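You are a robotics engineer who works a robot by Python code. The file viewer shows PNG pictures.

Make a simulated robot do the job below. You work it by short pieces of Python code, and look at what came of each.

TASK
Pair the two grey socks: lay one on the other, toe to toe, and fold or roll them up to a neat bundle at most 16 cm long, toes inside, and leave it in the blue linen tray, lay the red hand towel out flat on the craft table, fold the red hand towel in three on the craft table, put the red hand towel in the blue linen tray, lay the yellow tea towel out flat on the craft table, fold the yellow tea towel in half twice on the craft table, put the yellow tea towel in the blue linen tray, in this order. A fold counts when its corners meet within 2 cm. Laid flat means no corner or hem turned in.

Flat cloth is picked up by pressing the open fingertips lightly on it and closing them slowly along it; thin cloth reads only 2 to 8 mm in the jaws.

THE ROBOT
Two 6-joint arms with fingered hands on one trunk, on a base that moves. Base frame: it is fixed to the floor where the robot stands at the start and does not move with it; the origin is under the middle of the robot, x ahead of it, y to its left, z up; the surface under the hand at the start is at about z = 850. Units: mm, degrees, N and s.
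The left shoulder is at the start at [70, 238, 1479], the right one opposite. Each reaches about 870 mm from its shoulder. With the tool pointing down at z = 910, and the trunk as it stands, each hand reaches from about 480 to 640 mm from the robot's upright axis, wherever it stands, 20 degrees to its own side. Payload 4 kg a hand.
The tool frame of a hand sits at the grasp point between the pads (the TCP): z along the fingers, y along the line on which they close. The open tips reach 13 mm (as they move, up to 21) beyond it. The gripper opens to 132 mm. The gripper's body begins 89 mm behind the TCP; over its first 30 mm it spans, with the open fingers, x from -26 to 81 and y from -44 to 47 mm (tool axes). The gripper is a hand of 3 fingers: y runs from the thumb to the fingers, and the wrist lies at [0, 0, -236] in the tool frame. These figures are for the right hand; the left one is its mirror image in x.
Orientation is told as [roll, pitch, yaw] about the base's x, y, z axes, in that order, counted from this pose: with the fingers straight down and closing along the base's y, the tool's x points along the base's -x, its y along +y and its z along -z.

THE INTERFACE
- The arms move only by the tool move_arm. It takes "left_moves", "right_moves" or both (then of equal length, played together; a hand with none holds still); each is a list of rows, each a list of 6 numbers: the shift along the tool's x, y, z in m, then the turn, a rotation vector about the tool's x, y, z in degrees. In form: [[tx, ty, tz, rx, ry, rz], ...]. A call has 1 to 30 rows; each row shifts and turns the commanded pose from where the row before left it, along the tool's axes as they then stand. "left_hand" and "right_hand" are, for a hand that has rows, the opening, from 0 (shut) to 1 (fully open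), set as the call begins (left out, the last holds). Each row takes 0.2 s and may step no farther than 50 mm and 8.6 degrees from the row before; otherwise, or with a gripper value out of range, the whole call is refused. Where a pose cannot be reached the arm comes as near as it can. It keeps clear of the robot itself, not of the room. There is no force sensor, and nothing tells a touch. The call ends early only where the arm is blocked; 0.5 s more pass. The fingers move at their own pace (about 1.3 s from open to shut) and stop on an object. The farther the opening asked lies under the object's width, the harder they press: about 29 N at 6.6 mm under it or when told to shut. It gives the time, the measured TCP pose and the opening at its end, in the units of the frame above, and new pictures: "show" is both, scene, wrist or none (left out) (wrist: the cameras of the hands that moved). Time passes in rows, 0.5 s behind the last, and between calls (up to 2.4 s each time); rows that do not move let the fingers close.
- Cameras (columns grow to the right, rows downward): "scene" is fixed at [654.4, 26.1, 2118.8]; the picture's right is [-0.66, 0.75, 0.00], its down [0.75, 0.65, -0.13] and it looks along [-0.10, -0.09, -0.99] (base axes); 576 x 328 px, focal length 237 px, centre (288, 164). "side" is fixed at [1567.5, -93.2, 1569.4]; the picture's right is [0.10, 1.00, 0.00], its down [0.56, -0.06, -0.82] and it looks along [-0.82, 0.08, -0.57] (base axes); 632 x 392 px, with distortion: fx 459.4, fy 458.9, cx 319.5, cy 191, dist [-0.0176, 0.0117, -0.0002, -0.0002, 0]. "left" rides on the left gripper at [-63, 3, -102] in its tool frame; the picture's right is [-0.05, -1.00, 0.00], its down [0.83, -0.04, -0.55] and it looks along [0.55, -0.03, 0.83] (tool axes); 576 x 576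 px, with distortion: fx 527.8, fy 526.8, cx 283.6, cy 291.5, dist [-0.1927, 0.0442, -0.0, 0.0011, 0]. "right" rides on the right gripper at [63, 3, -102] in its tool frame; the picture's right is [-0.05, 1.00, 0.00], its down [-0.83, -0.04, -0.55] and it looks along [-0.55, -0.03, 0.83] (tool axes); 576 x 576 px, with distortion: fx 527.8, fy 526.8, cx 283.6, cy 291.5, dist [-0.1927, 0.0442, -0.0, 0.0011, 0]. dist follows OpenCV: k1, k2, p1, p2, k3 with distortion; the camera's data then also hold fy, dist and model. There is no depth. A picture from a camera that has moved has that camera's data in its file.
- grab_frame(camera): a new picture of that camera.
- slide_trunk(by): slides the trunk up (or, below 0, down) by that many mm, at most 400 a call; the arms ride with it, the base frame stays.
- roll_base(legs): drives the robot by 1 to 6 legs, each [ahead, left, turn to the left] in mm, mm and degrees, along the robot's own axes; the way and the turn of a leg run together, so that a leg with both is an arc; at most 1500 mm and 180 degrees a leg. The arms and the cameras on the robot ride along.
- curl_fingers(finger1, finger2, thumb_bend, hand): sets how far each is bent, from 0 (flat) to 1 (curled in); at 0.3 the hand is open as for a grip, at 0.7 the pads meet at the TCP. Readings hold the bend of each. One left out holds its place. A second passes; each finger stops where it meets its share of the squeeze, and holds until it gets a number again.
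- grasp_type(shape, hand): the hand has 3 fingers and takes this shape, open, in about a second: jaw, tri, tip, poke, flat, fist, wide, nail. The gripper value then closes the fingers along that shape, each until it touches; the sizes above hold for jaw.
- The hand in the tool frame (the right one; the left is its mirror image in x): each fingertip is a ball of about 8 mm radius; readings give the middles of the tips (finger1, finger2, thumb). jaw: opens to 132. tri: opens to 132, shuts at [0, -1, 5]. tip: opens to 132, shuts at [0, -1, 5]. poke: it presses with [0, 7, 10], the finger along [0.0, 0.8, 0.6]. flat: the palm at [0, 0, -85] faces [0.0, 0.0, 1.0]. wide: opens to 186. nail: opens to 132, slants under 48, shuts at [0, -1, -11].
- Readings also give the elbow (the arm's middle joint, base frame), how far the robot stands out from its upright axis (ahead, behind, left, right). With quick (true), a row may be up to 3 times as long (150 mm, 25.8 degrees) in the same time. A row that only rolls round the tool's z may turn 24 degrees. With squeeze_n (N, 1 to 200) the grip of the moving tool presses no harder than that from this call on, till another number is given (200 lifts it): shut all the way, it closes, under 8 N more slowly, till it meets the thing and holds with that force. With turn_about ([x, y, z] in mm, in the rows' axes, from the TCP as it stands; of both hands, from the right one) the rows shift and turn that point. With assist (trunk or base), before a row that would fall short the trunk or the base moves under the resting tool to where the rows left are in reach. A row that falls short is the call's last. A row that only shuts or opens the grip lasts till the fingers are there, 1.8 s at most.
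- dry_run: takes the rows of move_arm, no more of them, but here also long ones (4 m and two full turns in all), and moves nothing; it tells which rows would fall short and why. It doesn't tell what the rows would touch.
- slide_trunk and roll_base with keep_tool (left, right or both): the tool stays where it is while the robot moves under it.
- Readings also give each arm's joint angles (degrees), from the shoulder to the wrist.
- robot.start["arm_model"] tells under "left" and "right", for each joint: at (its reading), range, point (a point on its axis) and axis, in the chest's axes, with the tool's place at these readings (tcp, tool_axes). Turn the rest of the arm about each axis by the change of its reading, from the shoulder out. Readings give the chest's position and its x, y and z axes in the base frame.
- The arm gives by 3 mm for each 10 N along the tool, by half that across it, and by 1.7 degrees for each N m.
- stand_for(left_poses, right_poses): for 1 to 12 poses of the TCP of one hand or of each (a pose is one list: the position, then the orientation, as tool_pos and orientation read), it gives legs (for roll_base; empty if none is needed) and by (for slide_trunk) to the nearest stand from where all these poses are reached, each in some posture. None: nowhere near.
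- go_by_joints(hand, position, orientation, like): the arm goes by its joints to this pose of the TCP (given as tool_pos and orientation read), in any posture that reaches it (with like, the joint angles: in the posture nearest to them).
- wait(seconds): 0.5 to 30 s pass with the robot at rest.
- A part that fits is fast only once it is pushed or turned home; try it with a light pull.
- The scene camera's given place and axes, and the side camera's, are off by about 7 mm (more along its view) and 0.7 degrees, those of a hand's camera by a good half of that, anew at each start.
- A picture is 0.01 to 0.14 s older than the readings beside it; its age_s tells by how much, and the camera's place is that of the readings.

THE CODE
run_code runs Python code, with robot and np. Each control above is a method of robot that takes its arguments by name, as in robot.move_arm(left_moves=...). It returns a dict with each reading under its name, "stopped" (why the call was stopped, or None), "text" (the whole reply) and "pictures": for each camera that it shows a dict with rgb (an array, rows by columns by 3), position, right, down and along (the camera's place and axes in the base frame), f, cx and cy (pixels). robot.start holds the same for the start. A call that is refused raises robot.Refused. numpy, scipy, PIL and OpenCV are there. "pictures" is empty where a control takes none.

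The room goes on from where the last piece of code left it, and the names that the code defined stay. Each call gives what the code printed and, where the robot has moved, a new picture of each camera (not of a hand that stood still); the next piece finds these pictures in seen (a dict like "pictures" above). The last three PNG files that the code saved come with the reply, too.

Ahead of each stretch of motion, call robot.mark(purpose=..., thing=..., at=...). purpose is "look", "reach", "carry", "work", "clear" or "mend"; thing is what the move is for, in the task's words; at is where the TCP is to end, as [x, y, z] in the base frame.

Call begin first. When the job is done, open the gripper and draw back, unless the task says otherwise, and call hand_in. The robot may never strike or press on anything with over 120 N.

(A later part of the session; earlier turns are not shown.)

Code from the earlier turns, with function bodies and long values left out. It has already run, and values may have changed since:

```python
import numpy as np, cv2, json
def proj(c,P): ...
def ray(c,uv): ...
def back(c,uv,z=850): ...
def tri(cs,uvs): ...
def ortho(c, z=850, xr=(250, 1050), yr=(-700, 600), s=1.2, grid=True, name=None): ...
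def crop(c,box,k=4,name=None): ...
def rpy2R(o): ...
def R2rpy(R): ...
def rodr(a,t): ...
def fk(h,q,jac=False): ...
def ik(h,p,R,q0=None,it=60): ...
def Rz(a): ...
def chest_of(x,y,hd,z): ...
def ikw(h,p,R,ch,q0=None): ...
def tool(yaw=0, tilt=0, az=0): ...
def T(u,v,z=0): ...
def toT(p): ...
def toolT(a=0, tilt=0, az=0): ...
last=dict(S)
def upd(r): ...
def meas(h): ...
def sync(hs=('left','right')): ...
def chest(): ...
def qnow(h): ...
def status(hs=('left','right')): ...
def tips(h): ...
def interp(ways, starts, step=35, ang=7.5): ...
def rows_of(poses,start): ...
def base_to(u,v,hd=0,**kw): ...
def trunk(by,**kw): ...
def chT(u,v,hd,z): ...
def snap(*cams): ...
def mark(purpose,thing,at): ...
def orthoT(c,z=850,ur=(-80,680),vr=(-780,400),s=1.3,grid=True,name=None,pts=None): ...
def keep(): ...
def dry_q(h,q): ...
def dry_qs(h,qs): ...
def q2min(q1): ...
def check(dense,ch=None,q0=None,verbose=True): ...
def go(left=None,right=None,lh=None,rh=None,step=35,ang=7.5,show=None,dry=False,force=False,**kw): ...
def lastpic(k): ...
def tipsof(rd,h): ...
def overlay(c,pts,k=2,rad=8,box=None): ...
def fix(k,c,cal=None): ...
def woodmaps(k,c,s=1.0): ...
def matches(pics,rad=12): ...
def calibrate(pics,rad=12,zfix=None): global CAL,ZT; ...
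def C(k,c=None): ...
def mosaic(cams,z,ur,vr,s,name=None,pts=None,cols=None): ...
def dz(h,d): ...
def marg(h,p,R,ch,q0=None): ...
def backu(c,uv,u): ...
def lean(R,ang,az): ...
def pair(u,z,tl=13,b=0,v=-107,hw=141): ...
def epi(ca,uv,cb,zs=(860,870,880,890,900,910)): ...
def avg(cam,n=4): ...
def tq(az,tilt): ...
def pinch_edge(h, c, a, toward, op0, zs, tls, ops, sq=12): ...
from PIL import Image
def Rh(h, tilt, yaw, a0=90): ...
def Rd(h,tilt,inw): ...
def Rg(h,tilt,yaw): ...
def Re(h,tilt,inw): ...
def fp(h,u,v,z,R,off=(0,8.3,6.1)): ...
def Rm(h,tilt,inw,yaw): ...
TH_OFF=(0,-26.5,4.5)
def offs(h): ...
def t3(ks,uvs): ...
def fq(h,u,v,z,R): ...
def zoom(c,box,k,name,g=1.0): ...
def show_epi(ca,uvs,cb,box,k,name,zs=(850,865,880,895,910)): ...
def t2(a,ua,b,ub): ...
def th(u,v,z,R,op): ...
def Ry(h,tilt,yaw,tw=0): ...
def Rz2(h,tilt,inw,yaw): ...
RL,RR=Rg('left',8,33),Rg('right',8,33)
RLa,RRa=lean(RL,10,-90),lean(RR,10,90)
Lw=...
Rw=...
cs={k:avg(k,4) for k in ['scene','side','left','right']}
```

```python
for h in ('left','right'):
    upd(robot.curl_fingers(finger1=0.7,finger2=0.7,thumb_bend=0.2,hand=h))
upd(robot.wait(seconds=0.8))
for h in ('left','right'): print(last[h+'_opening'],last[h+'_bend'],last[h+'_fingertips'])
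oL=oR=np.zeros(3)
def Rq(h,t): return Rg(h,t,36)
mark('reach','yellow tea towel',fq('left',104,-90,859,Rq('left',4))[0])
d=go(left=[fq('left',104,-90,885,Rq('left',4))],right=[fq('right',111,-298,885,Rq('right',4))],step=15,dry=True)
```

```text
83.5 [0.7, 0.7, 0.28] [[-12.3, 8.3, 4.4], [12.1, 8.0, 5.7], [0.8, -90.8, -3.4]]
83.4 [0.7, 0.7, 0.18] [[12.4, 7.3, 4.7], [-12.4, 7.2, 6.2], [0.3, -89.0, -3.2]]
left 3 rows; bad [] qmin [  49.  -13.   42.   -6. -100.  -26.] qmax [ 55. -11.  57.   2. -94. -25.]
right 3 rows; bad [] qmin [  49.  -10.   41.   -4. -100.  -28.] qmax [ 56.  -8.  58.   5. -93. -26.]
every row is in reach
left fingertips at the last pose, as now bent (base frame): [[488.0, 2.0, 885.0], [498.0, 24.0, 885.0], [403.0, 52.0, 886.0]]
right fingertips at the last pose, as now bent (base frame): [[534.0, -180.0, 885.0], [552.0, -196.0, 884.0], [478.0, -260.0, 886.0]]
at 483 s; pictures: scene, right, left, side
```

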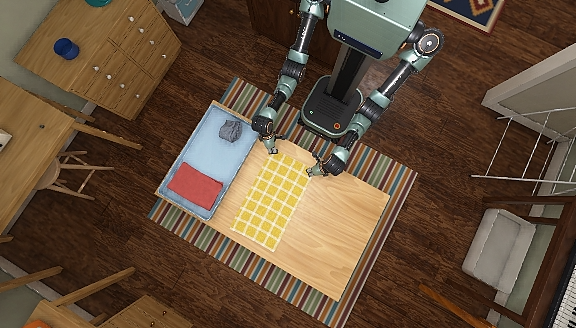

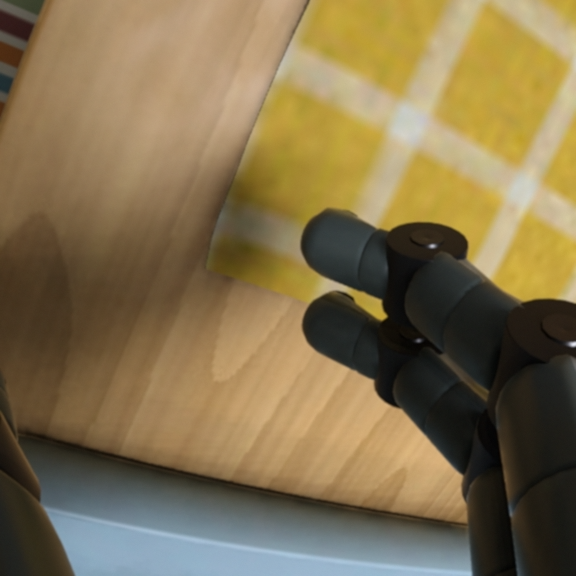

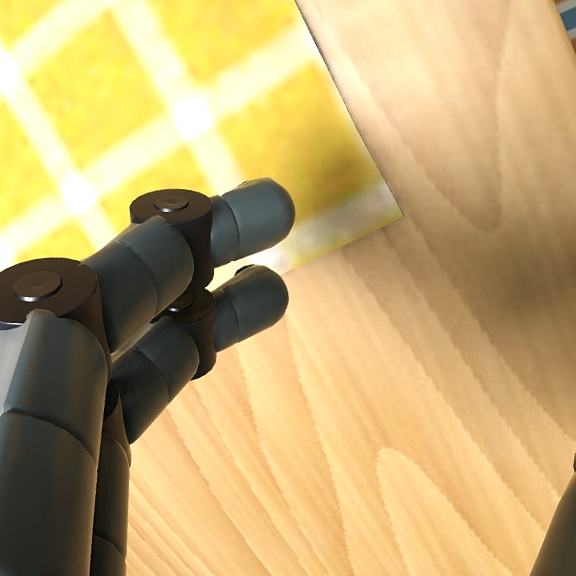

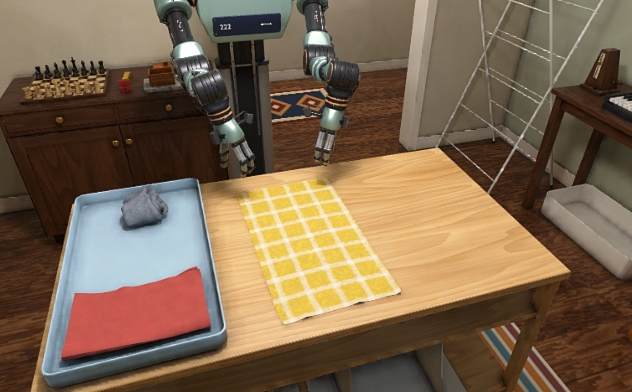

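```python
go(left=[fq('left',104,-90,872,Rq('left',1))],right=[fq('right',111,-298,872,Rq('right',1))],step=15)
for h in ('left','right'): print(toT(tips(h)).round(1).tolist(),offs(h).round(1))
oL,oR=offs('left'),offs('right')
go(left=[fq('left',104,-90,858.5,Rq('left',1))],right=[fq('right',111,-298,858.5,Rq('right',1))],step=7)
for h in ('left','right'): print(toT(tips(h)).round(1).tolist(),offs(h).round(1))
```

```text
[[97.6, -100.7, 872.7], [111.7, -80.8, 871.5], [25.0, -31.7, 877.4]] [ 0.8 -0.8 -1.1]
[[105.0, -286.2, 872.0], [119.5, -306.3, 870.7], [33.1, -353.6, 877.0]] [ 2.   2.3 -1.4]
[[96.9, -101.3, 861.1], [111.1, -81.4, 859.9], [24.4, -32.3, 865.8]] [ 0.9 -2.1 -0.2]
[[101.1, -289.3, 860.8], [115.7, -308.3, 860.3], [29.0, -356.5, 865.4]] [ 0.2  1.6 -0.4]
at 487 s; pictures: scene, right, left, side
```

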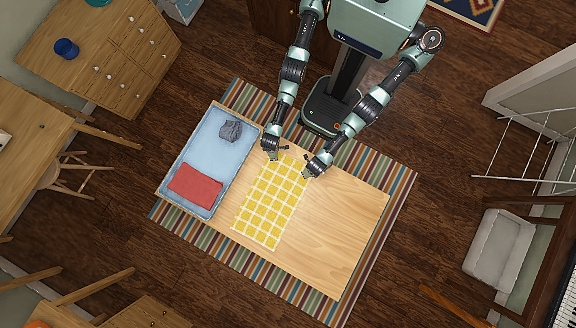

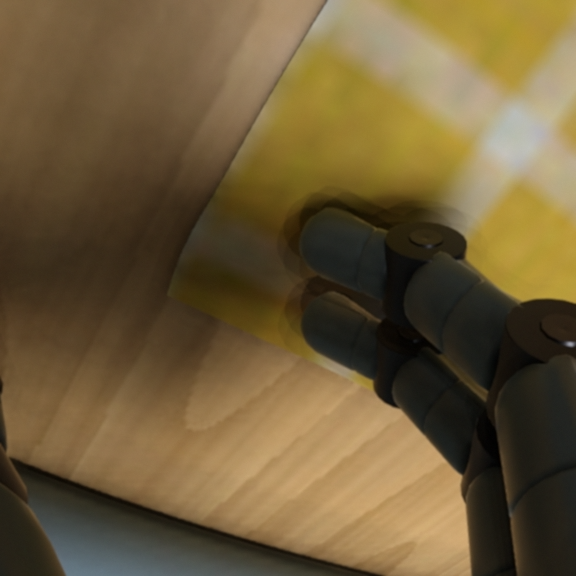

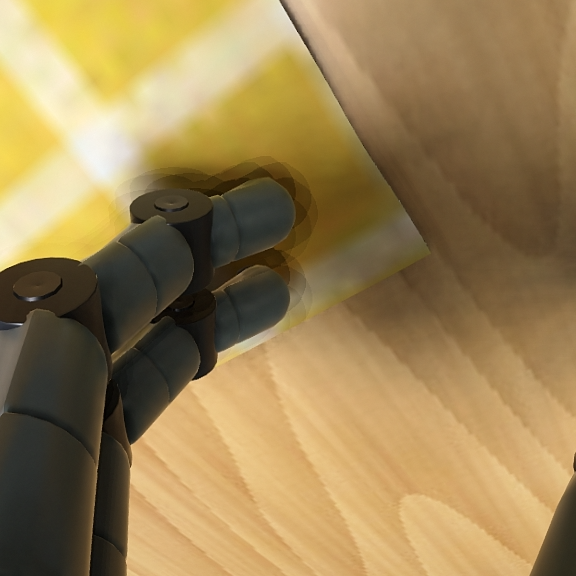

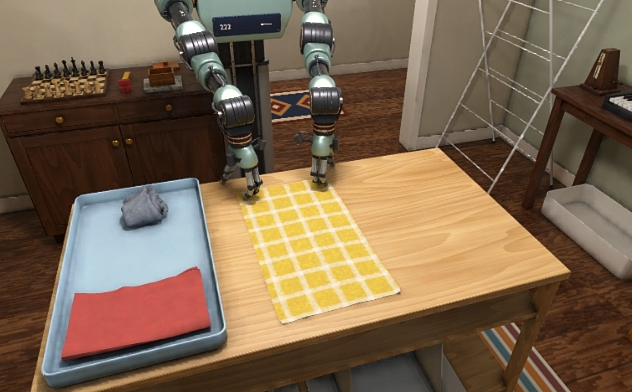

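```python
mark('reach','yellow tea towel',fq('left',-4,-78,859,Rq('left',45))[0])
Lw=[fq('left',u,v,z,Rq('left',t)) for u,v,z,t in [(66,-85,858.2,2),(42,-81,858.2,22),(16,-78,858.5,39),(-4,-77,858.5,45)]]
Rw=[fq('right',u,v,z,Rq('right',t)) for u,v,z,t in [(68,-293,858.2,2),(43,-289,858.2,22),(16,-286,858.5,39),(-4,-285,858.5,45)]]
go(left=Lw,right=Rw,step=10,ang=5)
for h in ('left','right'): print(toT(tips(h)).round(1).tolist(),offs(h).round(1))
cs={k:avg(k,3) for k in ['scene','side','left','right']}
mosaic([cs['scene'],cs['side']],853,(-60,500),(-380,20),1.2,name='m.png',cols=4)
```

```text
left 15 rows; bad [(7, 'body0.9'), (8, 'body1.7'), (9, 'body2.2'), (10, 'body1.7'), (11, 'body0.6')] qmin [  2. -15.  36. -10. -99. -38.] qmax [ 56.  -7. 106.  20. -73. -25.]
right 15 rows; bad [(9, 'body0.1')] qmin [   2.  -12.   36.   -8. -100.  -37.] qmax [ 56.  -5. 106.  21. -72. -28.]
left hand would fall short: row 11, 12, 13, 14, 15 (row 11: the arm would meet the robot's body; short by 6.0 mm and 4.0 degrees; another posture of the arm reaches the last pose; with assist the robot looks for a place from which the rows are in reach)
left fingertips at the last pose, as now bent (base frame): [[379.0, -7.0, 859.0], [388.0, 14.0, 859.0], [315.0, 34.0, 796.0]]
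right fingertips at the last pose, as now bent (base frame): [[417.0, -194.0, 859.0], [435.0, -210.0, 859.0], [376.0, -258.0, 795.0]]
Traceback (most recent call last):
  File "code188", line 4, in <module>
    go(left=Lw,right=Rw,step=10,ang=5)
    ~~^^^^^^^^^^^^^^^^^^^^^^^^^^^^^^^^
  File "code11", line 24, in go
    raise RuntimeError('dry run falls short; nothing moved')
RuntimeError: dry run falls short; nothing moved
at 487 s; pictures: scene, side
```

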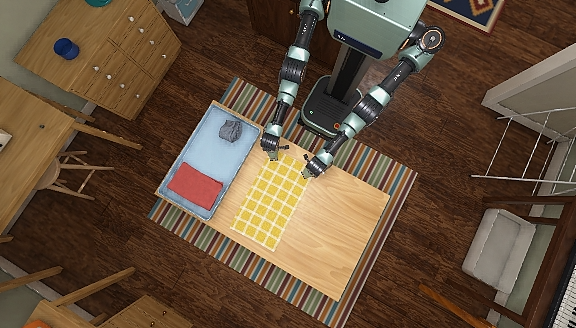

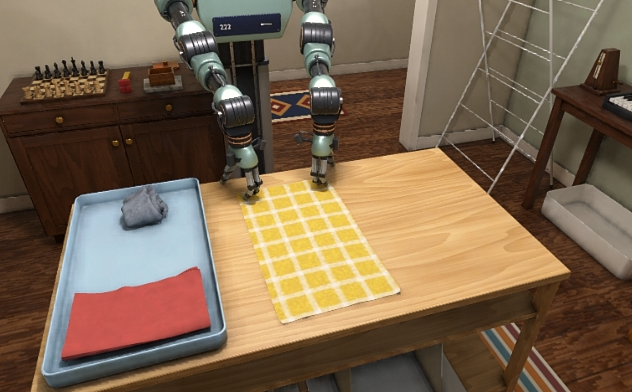

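```python
Lw=[fq('left',u,v,z,Rg('left',t,y)) for u,v,z,t,y in [(68,-83,858.2,3,37),(56,-78,858.2,20,40),(40,-76,858.4,35,40),(-4,-75,858.5,45,36)]]
Rw=[fq('right',u,v,z,Rg('right',t,y)) for u,v,z,t,y in [(69,-291,858.2,3,37),(57,-286,858.2,20,40),(41,-284,858.4,35,40),(-4,-283,858.5,45,36)]]
go(left=Lw,right=Rw,step=10,ang=5)
for h in ('left','right'): print(toT(tips(h)).round(1).tolist(),offs(h).round(1))
cs={k:avg(k,3) for k in ['scene','side','left','right']}
mosaic([cs['scene'],cs['side']],853,(-60,500),(-380,20),1.2,name='m.png',cols=4)
```

```text
[[-10.4, -83.9, 859.1], [5.5, -64.8, 858.3], [-60.5, -31.8, 795.4]] [ 2.6 -0.4 -1.7]
[[-12.0, -274.8, 858.8], [4.2, -292.5, 859.5], [-63.7, -328.8, 797.0]] [ 2.9  1.5 -1.3]
at 491 s; pictures: scene, right, left, side, m.png
```

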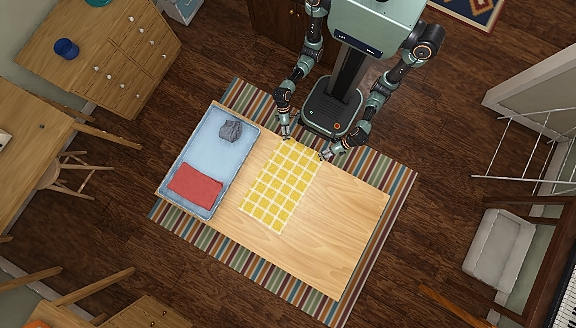

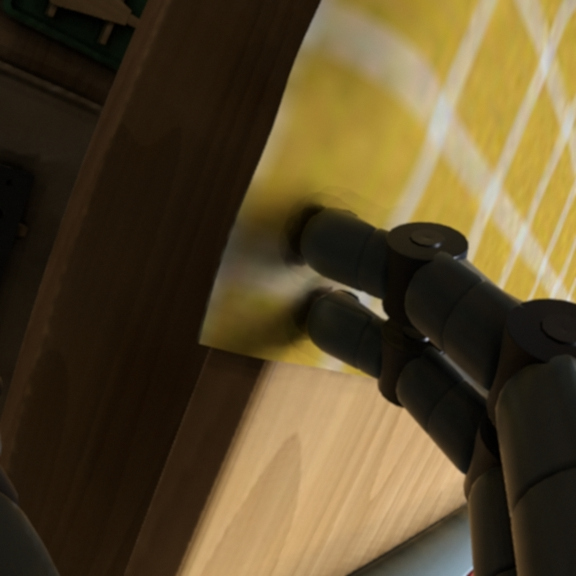

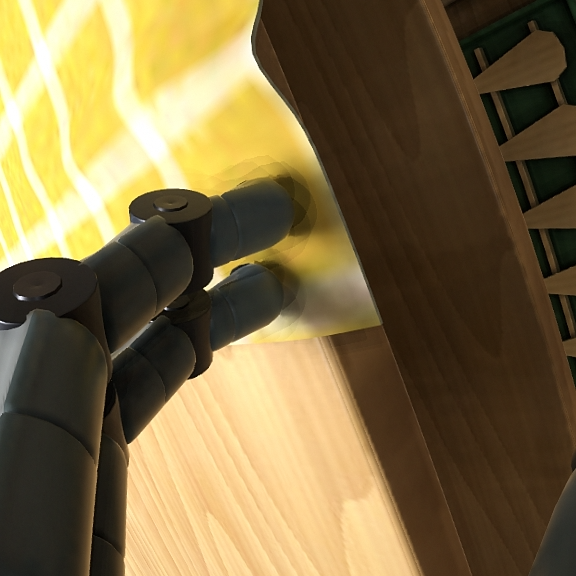

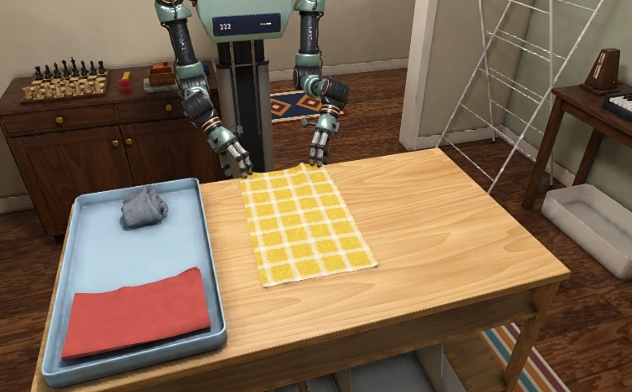

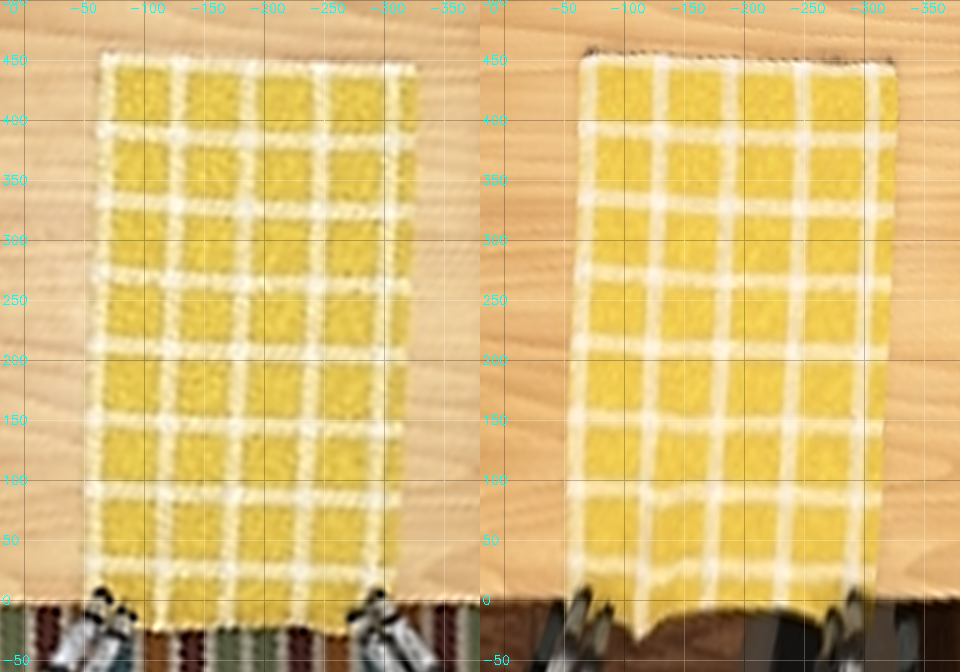

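```python
go(left=[fq('left',-7,-75,859,Rq('left',45))],right=[fq('right',-6,-283,859,Rq('right',45))],squeeze_n=16)
for h in ('left','right'):
    upd(robot.curl_fingers(thumb_bend=0.76,hand=h))
upd(robot.wait(seconds=1))
for h in ('left','right'): print(last[h+'_opening'],last[h+'_bend'],toT(tips(h)).round(1).tolist(),offs(h).round(1))
```

```text
3.0 [0.68, 0.68, 0.74] [[-11.3, -87.1, 858.8], [4.1, -67.6, 859.9], [-13.5, -70.8, 854.8]] [ 3.  -2.4 -2.1]
3.1 [0.68, 0.68, 0.74] [[-10.3, -273.5, 860.6], [3.7, -293.5, 860.4], [-12.7, -291.2, 854.3]] [ 4.   0.6 -1.9]
at 495 s; pictures: scene, right, left, side
```

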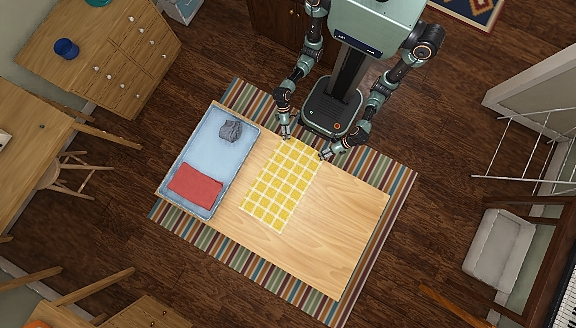

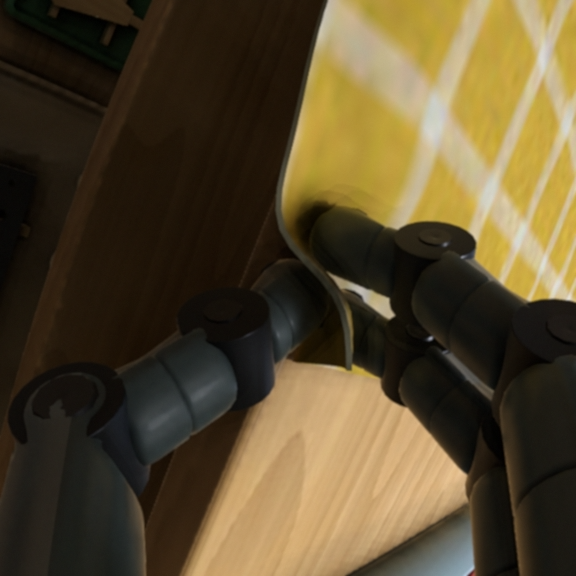

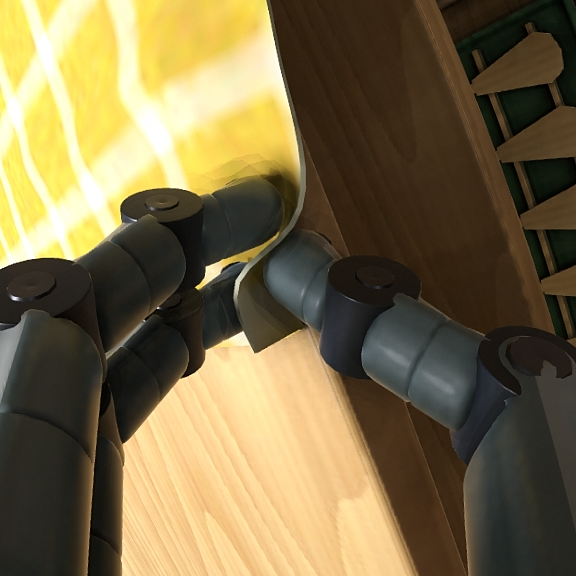

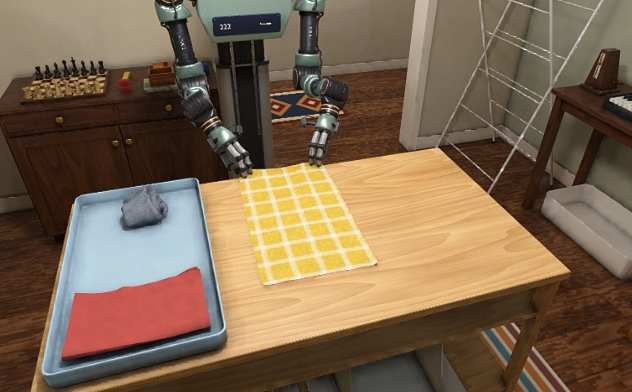

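```python
mark('work','yellow tea towel',T(20,-183,1060))
go(left=[(T(-9,-73,880),Rq('left',45)),(T(5,-75,970),Rg('left',45,38)),(T(20,-77,1060),Rm('left',38,20,14))],
   right=[(T(-9,-289,880),Rq('right',45)),(T(5,-290,970),Rg('right',45,38)),(T(20,-290,1060),Rm('right',38,20,14))],step=20,lh=0,rh=0,squeeze_n=16)
status()
cs={k:avg(k,3) for k in ['scene','side']}
mosaic([cs['scene'],cs['side']],853,(-60,500),(-380,20),1.2,name='m.png',cols=4)
```

```text
left T [  25.5  -77.8 1058.2] meas-cmd [ 5.5  0.4 -1.8] rot err 0.2 open 0.0 q [  31.   -5.  108.   24. -105.   -6.]
right T [  23.3 -290.3 1056.8] meas-cmd [ 3.3  0.4 -3.2] rot err 0.3 open 0.2 q [  31.   -4.  108.   25. -105.   -6.]
base T [-563. -181.] hd -0.1 chest z 1271.2 t 498.9
at 499 s; pictures: scene, right, left, side, m.png
```

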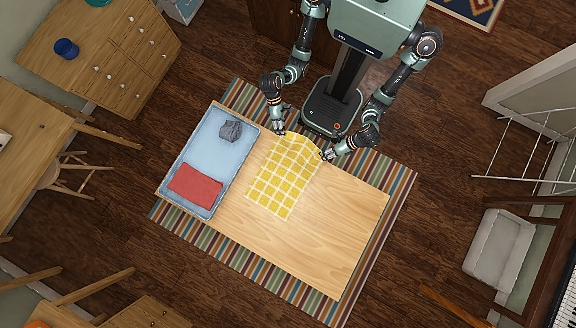

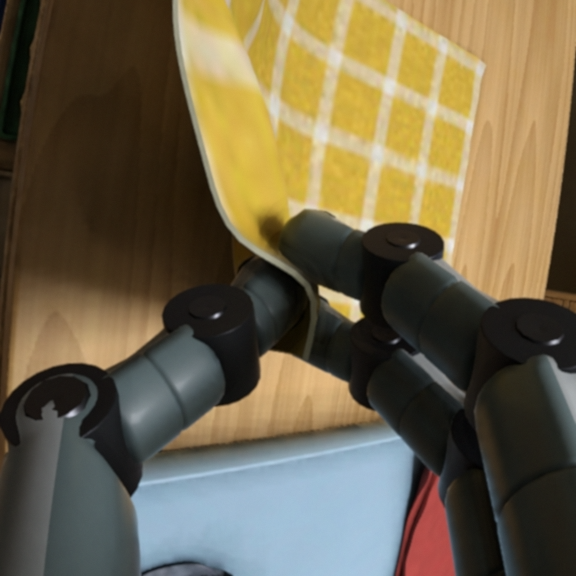

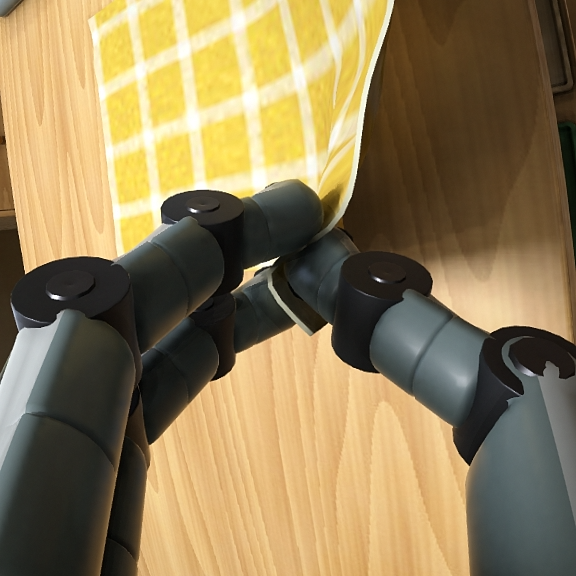

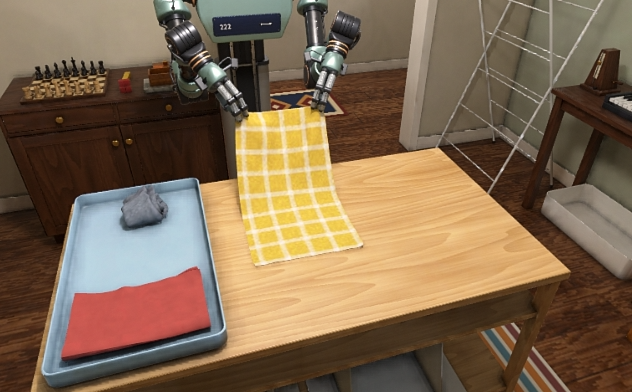

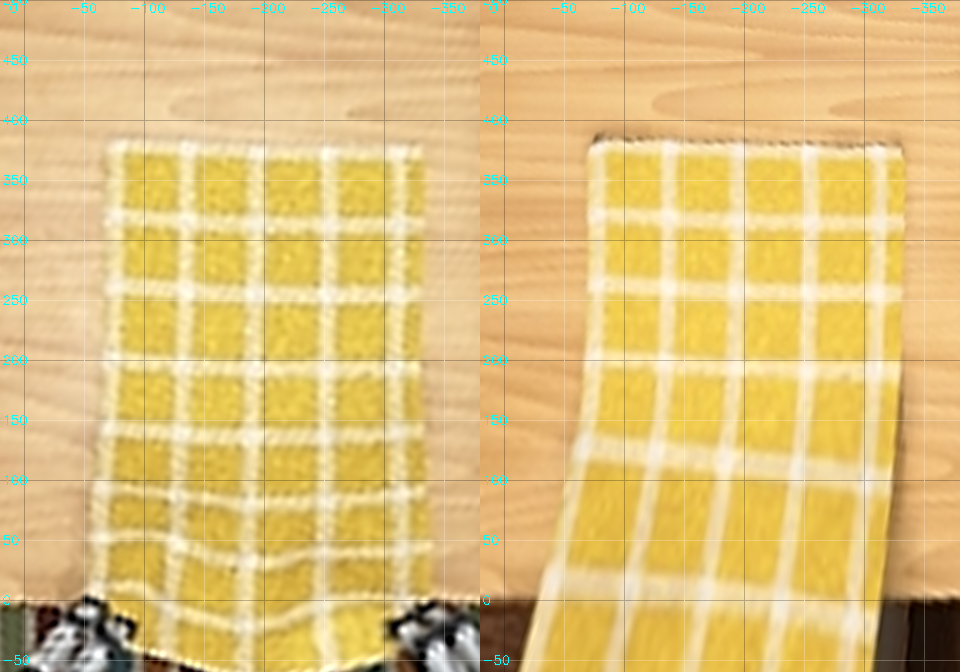

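```python
mark('work','yellow tea towel',T(25,-192,1140))
go(left=[(T(20,-84,1140),Rm('left',44,20,14))],right=[(T(22,-298,1141),Rm('right',44,20,14))],step=20)
status()
cs={k:avg(k,3) for k in ['scene','side']}
mosaic([cs['scene'],cs['side']],853,(-60,400),(-380,20),1.2,name='m.png',cols=4)
```

```text
left T [  23.1  -85.4 1138.2] meas-cmd [ 3.3 -0.7 -1.8] rot err 0.1 open 0.0 q [  38.   -6.  112.   24. -110.   -3.]
right T [  27.2 -297.2 1139.9] meas-cmd [ 4.9  1.9 -1.1] rot err 0.2 open 0.2 q [  38.   -2.  111.   29. -109.   -1.]
base T [-563. -181.] hd -0.1 chest z 1271.1 t 500.5
at 501 s; pictures: scene, right, left, side, m.png
```

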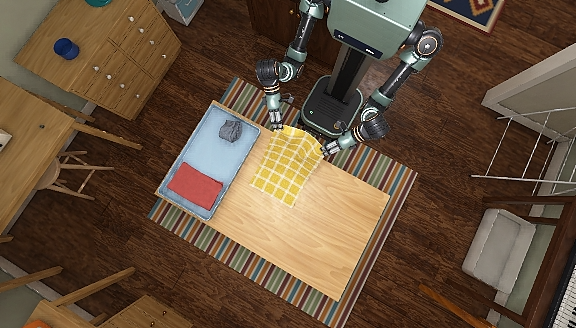

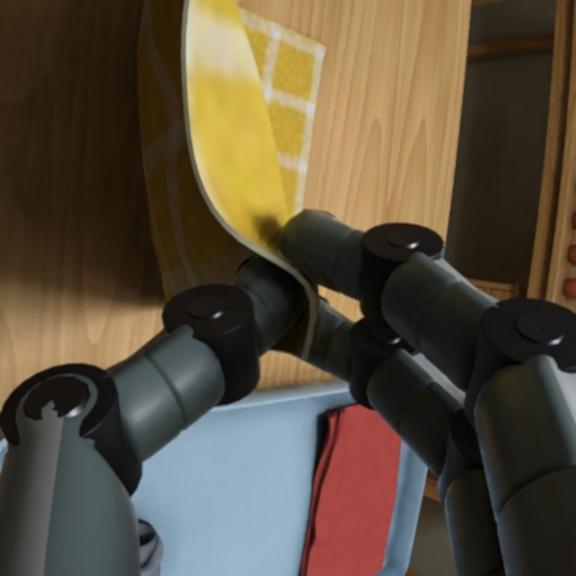

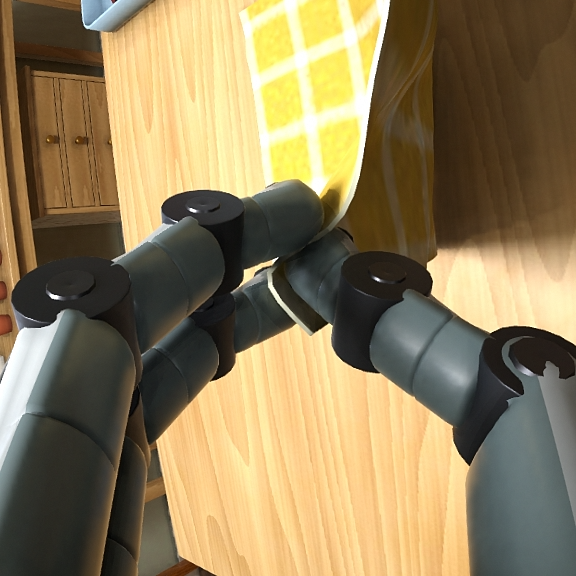

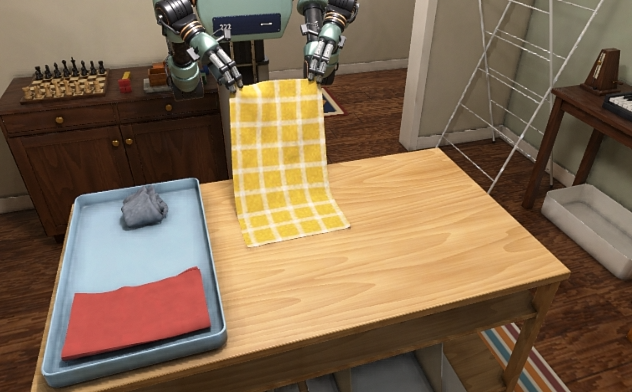

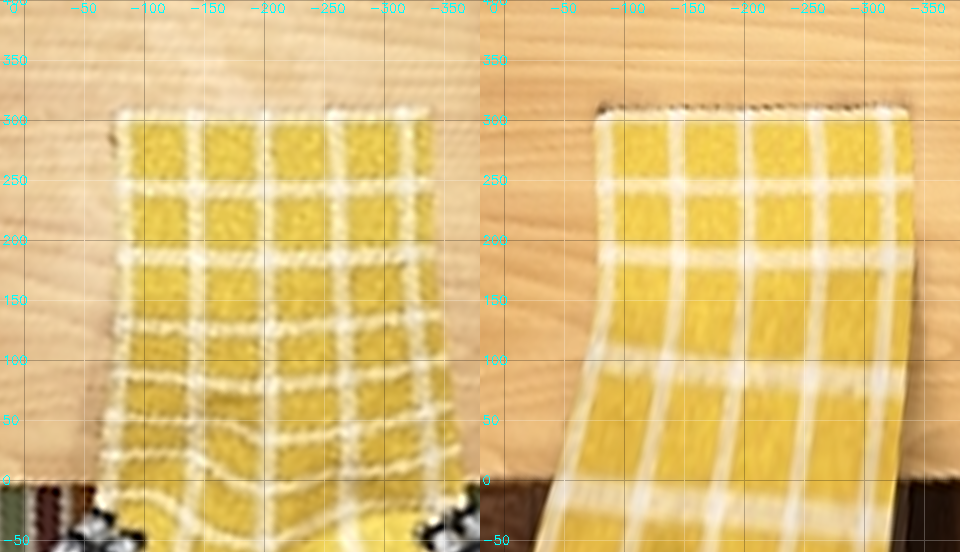

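```python
oL,oR=np.array([3.5,-0.5,-2]),np.array([4.5,1,-1.5])
def P_(h,u,v,z): return T(*(np.array([u,v,z])-(oL if h=='left' else oR)))
mark('work','yellow tea towel',T(215,-207,942))
go(left=[(P_('left',-2,-86,1040),Rm('left',36,24,10)),(P_('left',-22,-86,942),Rm('left',24,27,3))],
   right=[(P_('right',-2,-300,1040),Rm('right',36,22,10)),(P_('right',-22,-300,942),Rm('right',24,23,3))],step=22)
base_to(-328,-195,0); status()
cs={k:avg(k,3) for k in ['scene','side','left','right']}
mosaic([cs['scene'],cs['side']],853,(-20,400),(-400,0),1.4,name='m.png',cols=4)
crop(cs['side'],(200,120,400,270),5,'s.png')
```

```text
left T [217.4 -98.2 945.3] meas-cmd [0. 0. 0.] rot err 0.0 open 0.0 q [  17.   -7.  109.   22. -103.    1.]
right T [ 218.7 -308.9  942.7] meas-cmd [0. 0. 0.] rot err 0.0 open 0.2 q [  17.   -6.  110.   19. -104.    1.]
base T [-329. -196.] hd 0.2 chest z 1272.6 t 506.2
at 506 s; pictures: scene, right, left, side, m.png, s.png
```

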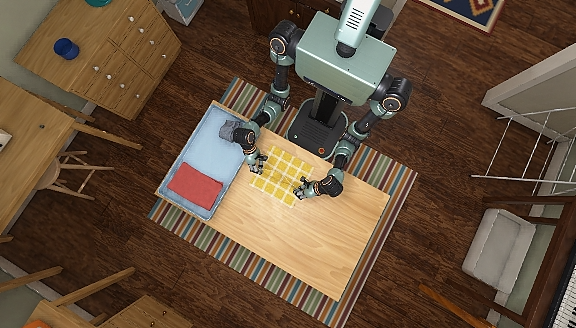

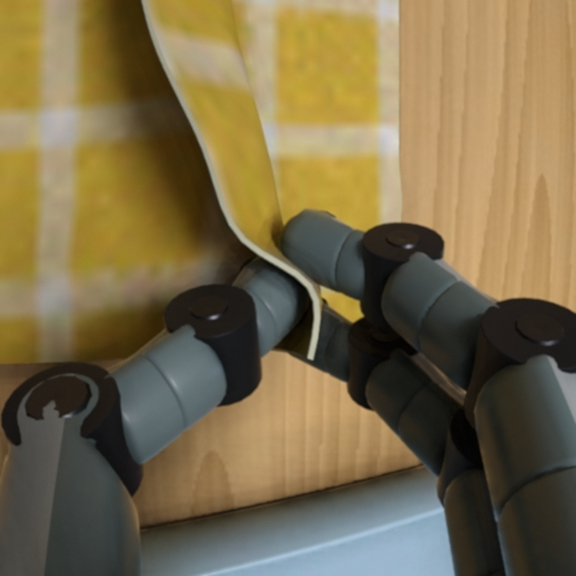

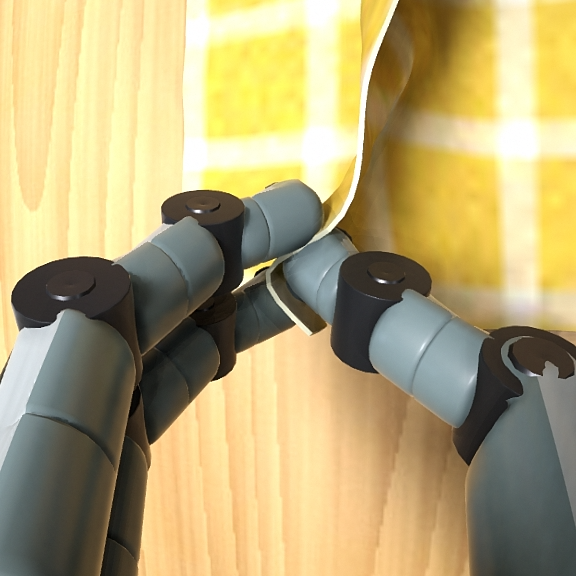

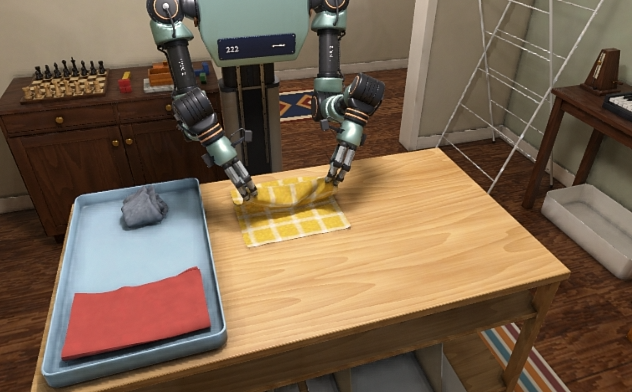

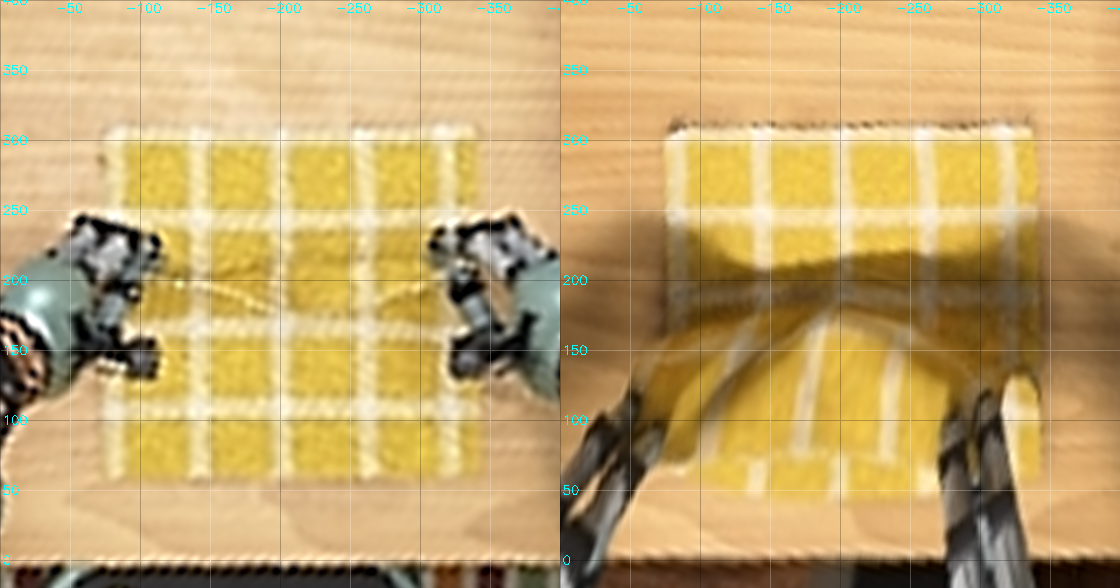

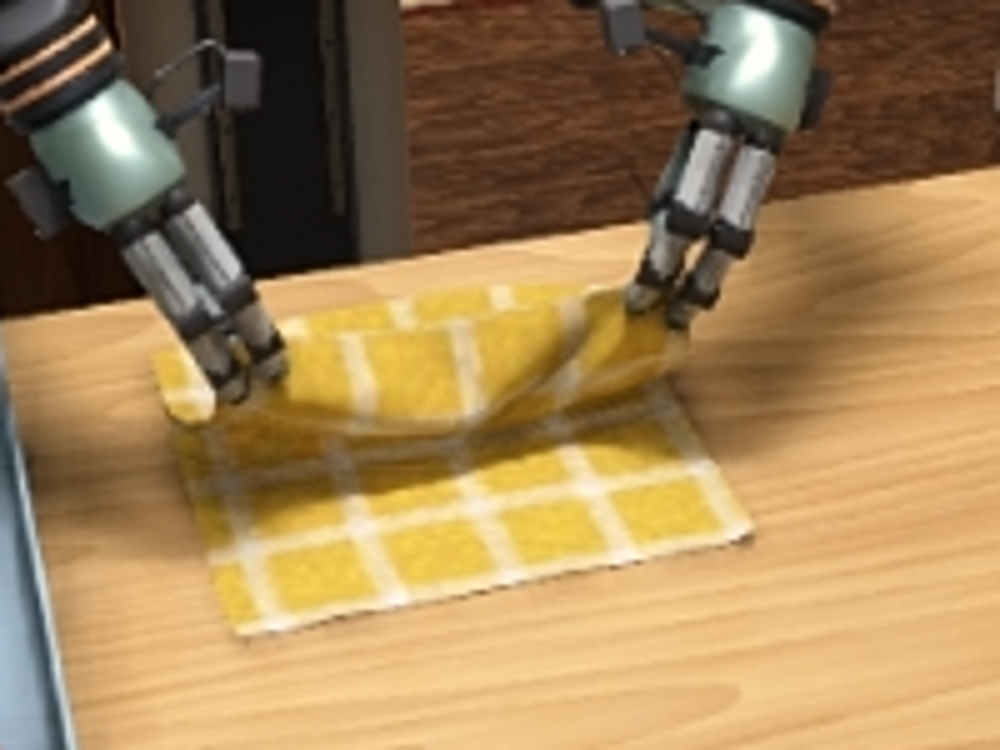

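```python
status()
for k in ['scene','side','left','right']: cs[k]=avg(k)
Image.fromarray(np.hstack([cs['left']['rgb'],cs['right']['rgb']])).save('a.png')
zoom(cs['side'],(150,60,480,330),3,'b.png')
mosaic([cs['scene'],cs['side']],851,(-40,400),(-420,20),1.5,name='c.png')
print(oL,oR,TH_OFF)
```

```text
left T [217.4 -98.2 945.3] meas-cmd [0. 0. 0.] rot err 0.0 open 0.0 q [  17.   -7.  109.   22. -103.    1.]
right T [ 218.7 -308.9  942.7] meas-cmd [0. 0. 0.] rot err 0.0 open 0.2 q [  17.   -6.  110.   19. -104.    1.]
base T [-329. -196.] hd 0.2 chest z 1272.6 t 506.2
[ 3.5 -0.5 -2. ] [ 4.5  1.  -1.5] (0, -26.5, 4.5)
at 506 s; pictures: a.png, b.png, c.png
```

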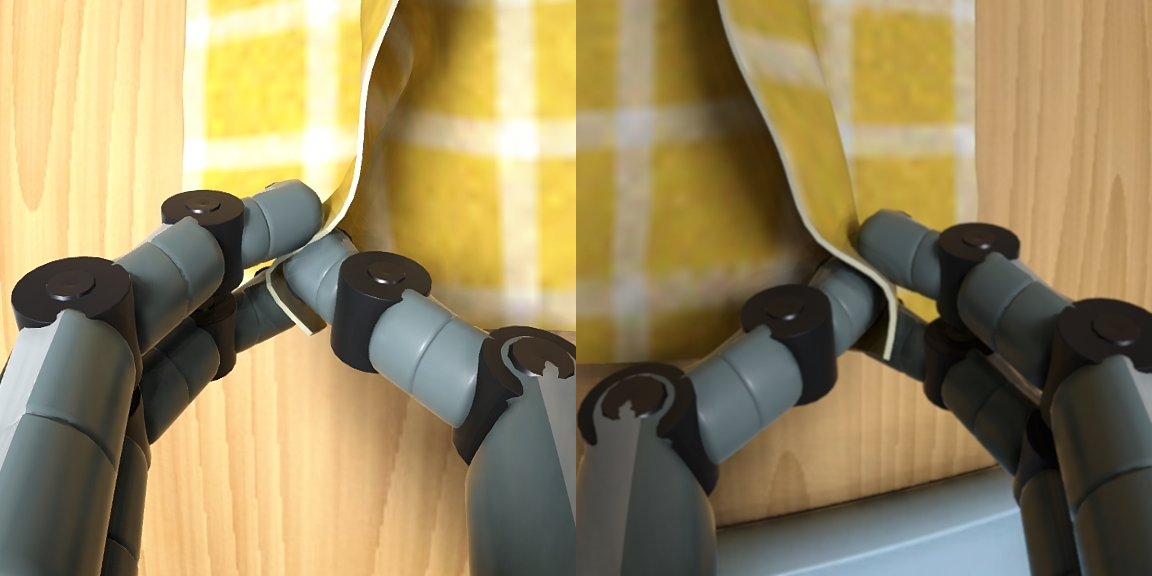

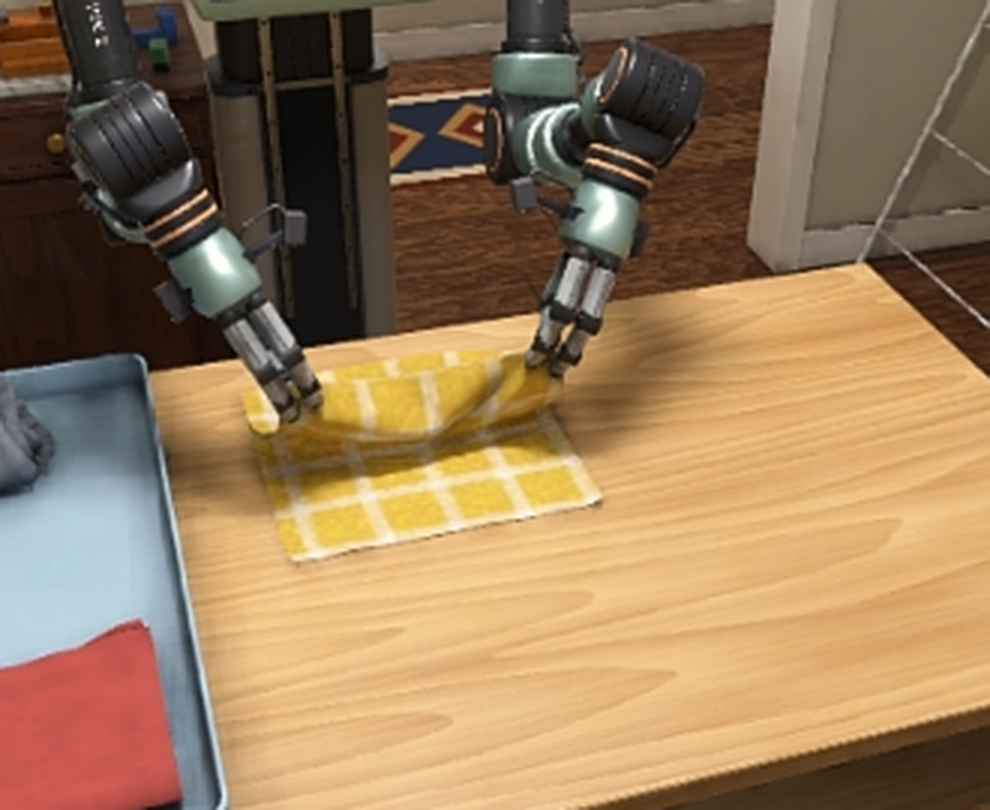

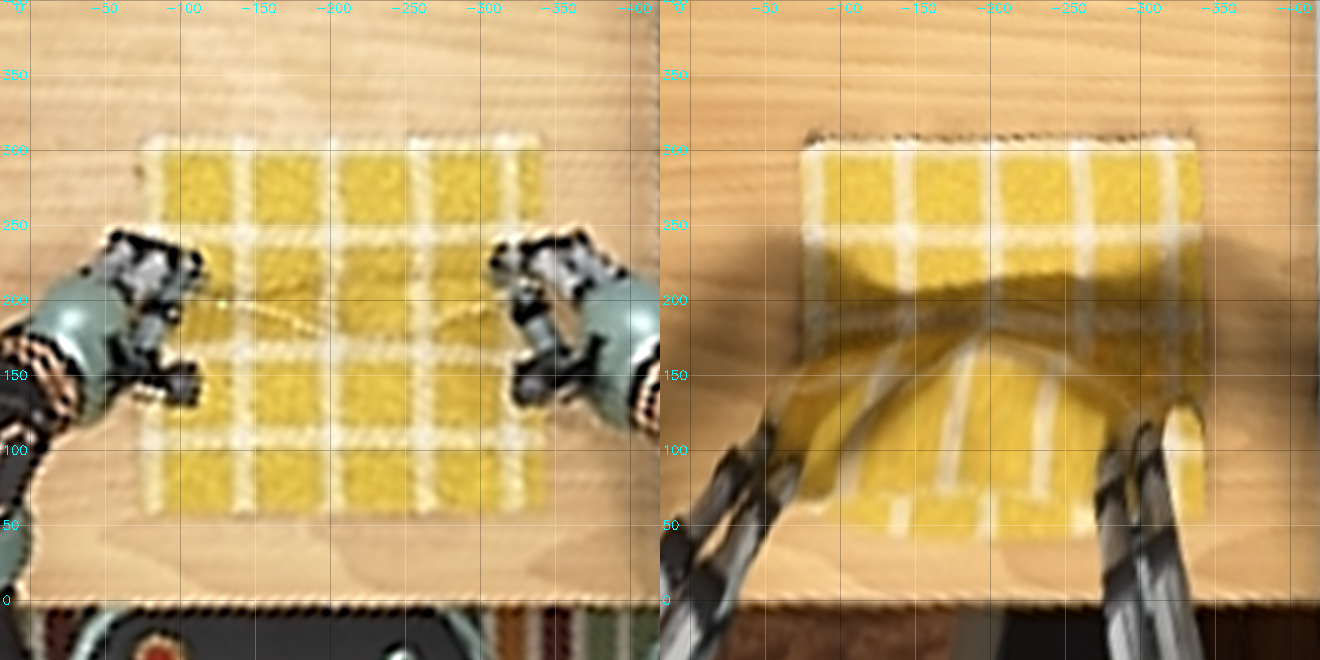

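```python
WL=[(P_('left',250,-97,912),Rm('left',6,19,2)),(P_('left',274,-97,880),Rm('left',-12,12,0))]
WR=[(P_('right',250,-318,912),Rm('right',6,17,2)),(P_('right',274,-318,880),Rm('right',-12,12,0))]
d=go(left=WL,right=WR,dry=True)
```

```text
left 6 rows; bad [] qmin [  21.  -11.   53.    7. -113.    3.] qmax [  48.  -10.  105.   16. -108.   11.]
right 6 rows; bad [] qmin [  21.   -6.   56.   10. -114.    3.] qmax [  47.   -6.  106.   17. -108.    9.]
every row is in reach
left fingertips at the last pose, as now bent (base frame): [[656.0, 29.0, 880.0], [651.0, 52.0, 875.0], [645.0, 39.0, 881.0]]
right fingertips at the last pose, as now bent (base frame): [[698.0, -165.0, 880.0], [699.0, -189.0, 876.0], [690.0, -179.0, 882.0]]
at 506 s; pictures: scene, side
```

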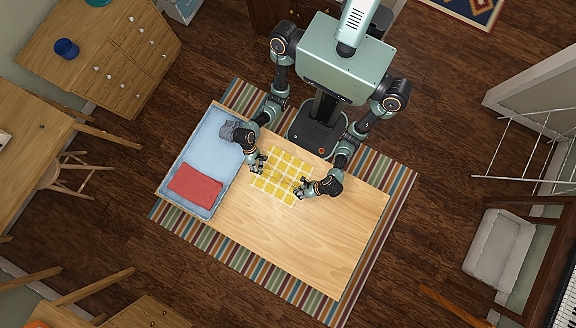

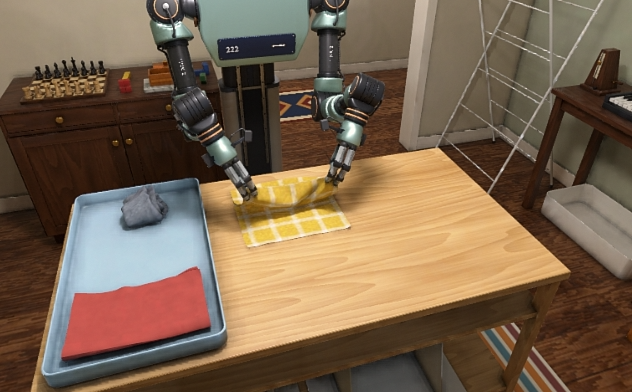

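```python
mark('work','yellow tea towel',WL[-1][0])
r=go(left=WL,right=WR,step=22,ang=6)
status()
for k in ['scene','side','left','right']: cs[k]=avg(k)
Image.fromarray(np.hstack([cs['left']['rgb'],cs['right']['rgb']])).save('a.png')
zoom(cs['side'],(200,130,400,280),5,'b.png')
mosaic([cs['scene'],cs['side']],851,(-40,400),(-420,20),1.5,name='c.png')
```

```text
left T [267.3 -95.  883. ] meas-cmd [-3.4  0.8  1. ] rot err 0.2 open 0.0 q [  49.  -10.   50.    8. -109.   11.]
right T [ 267.5 -319.7  883. ] meas-cmd [-1.8 -1.1  1.5] rot err 0.2 open 0.2 q [  48.   -7.   52.    9. -111.    9.]
base T [-329. -196.] hd 0.2 chest z 1273.0 t 509.4
at 509 s; pictures: scene, right, left, side, a.png, b.png, c.png
```

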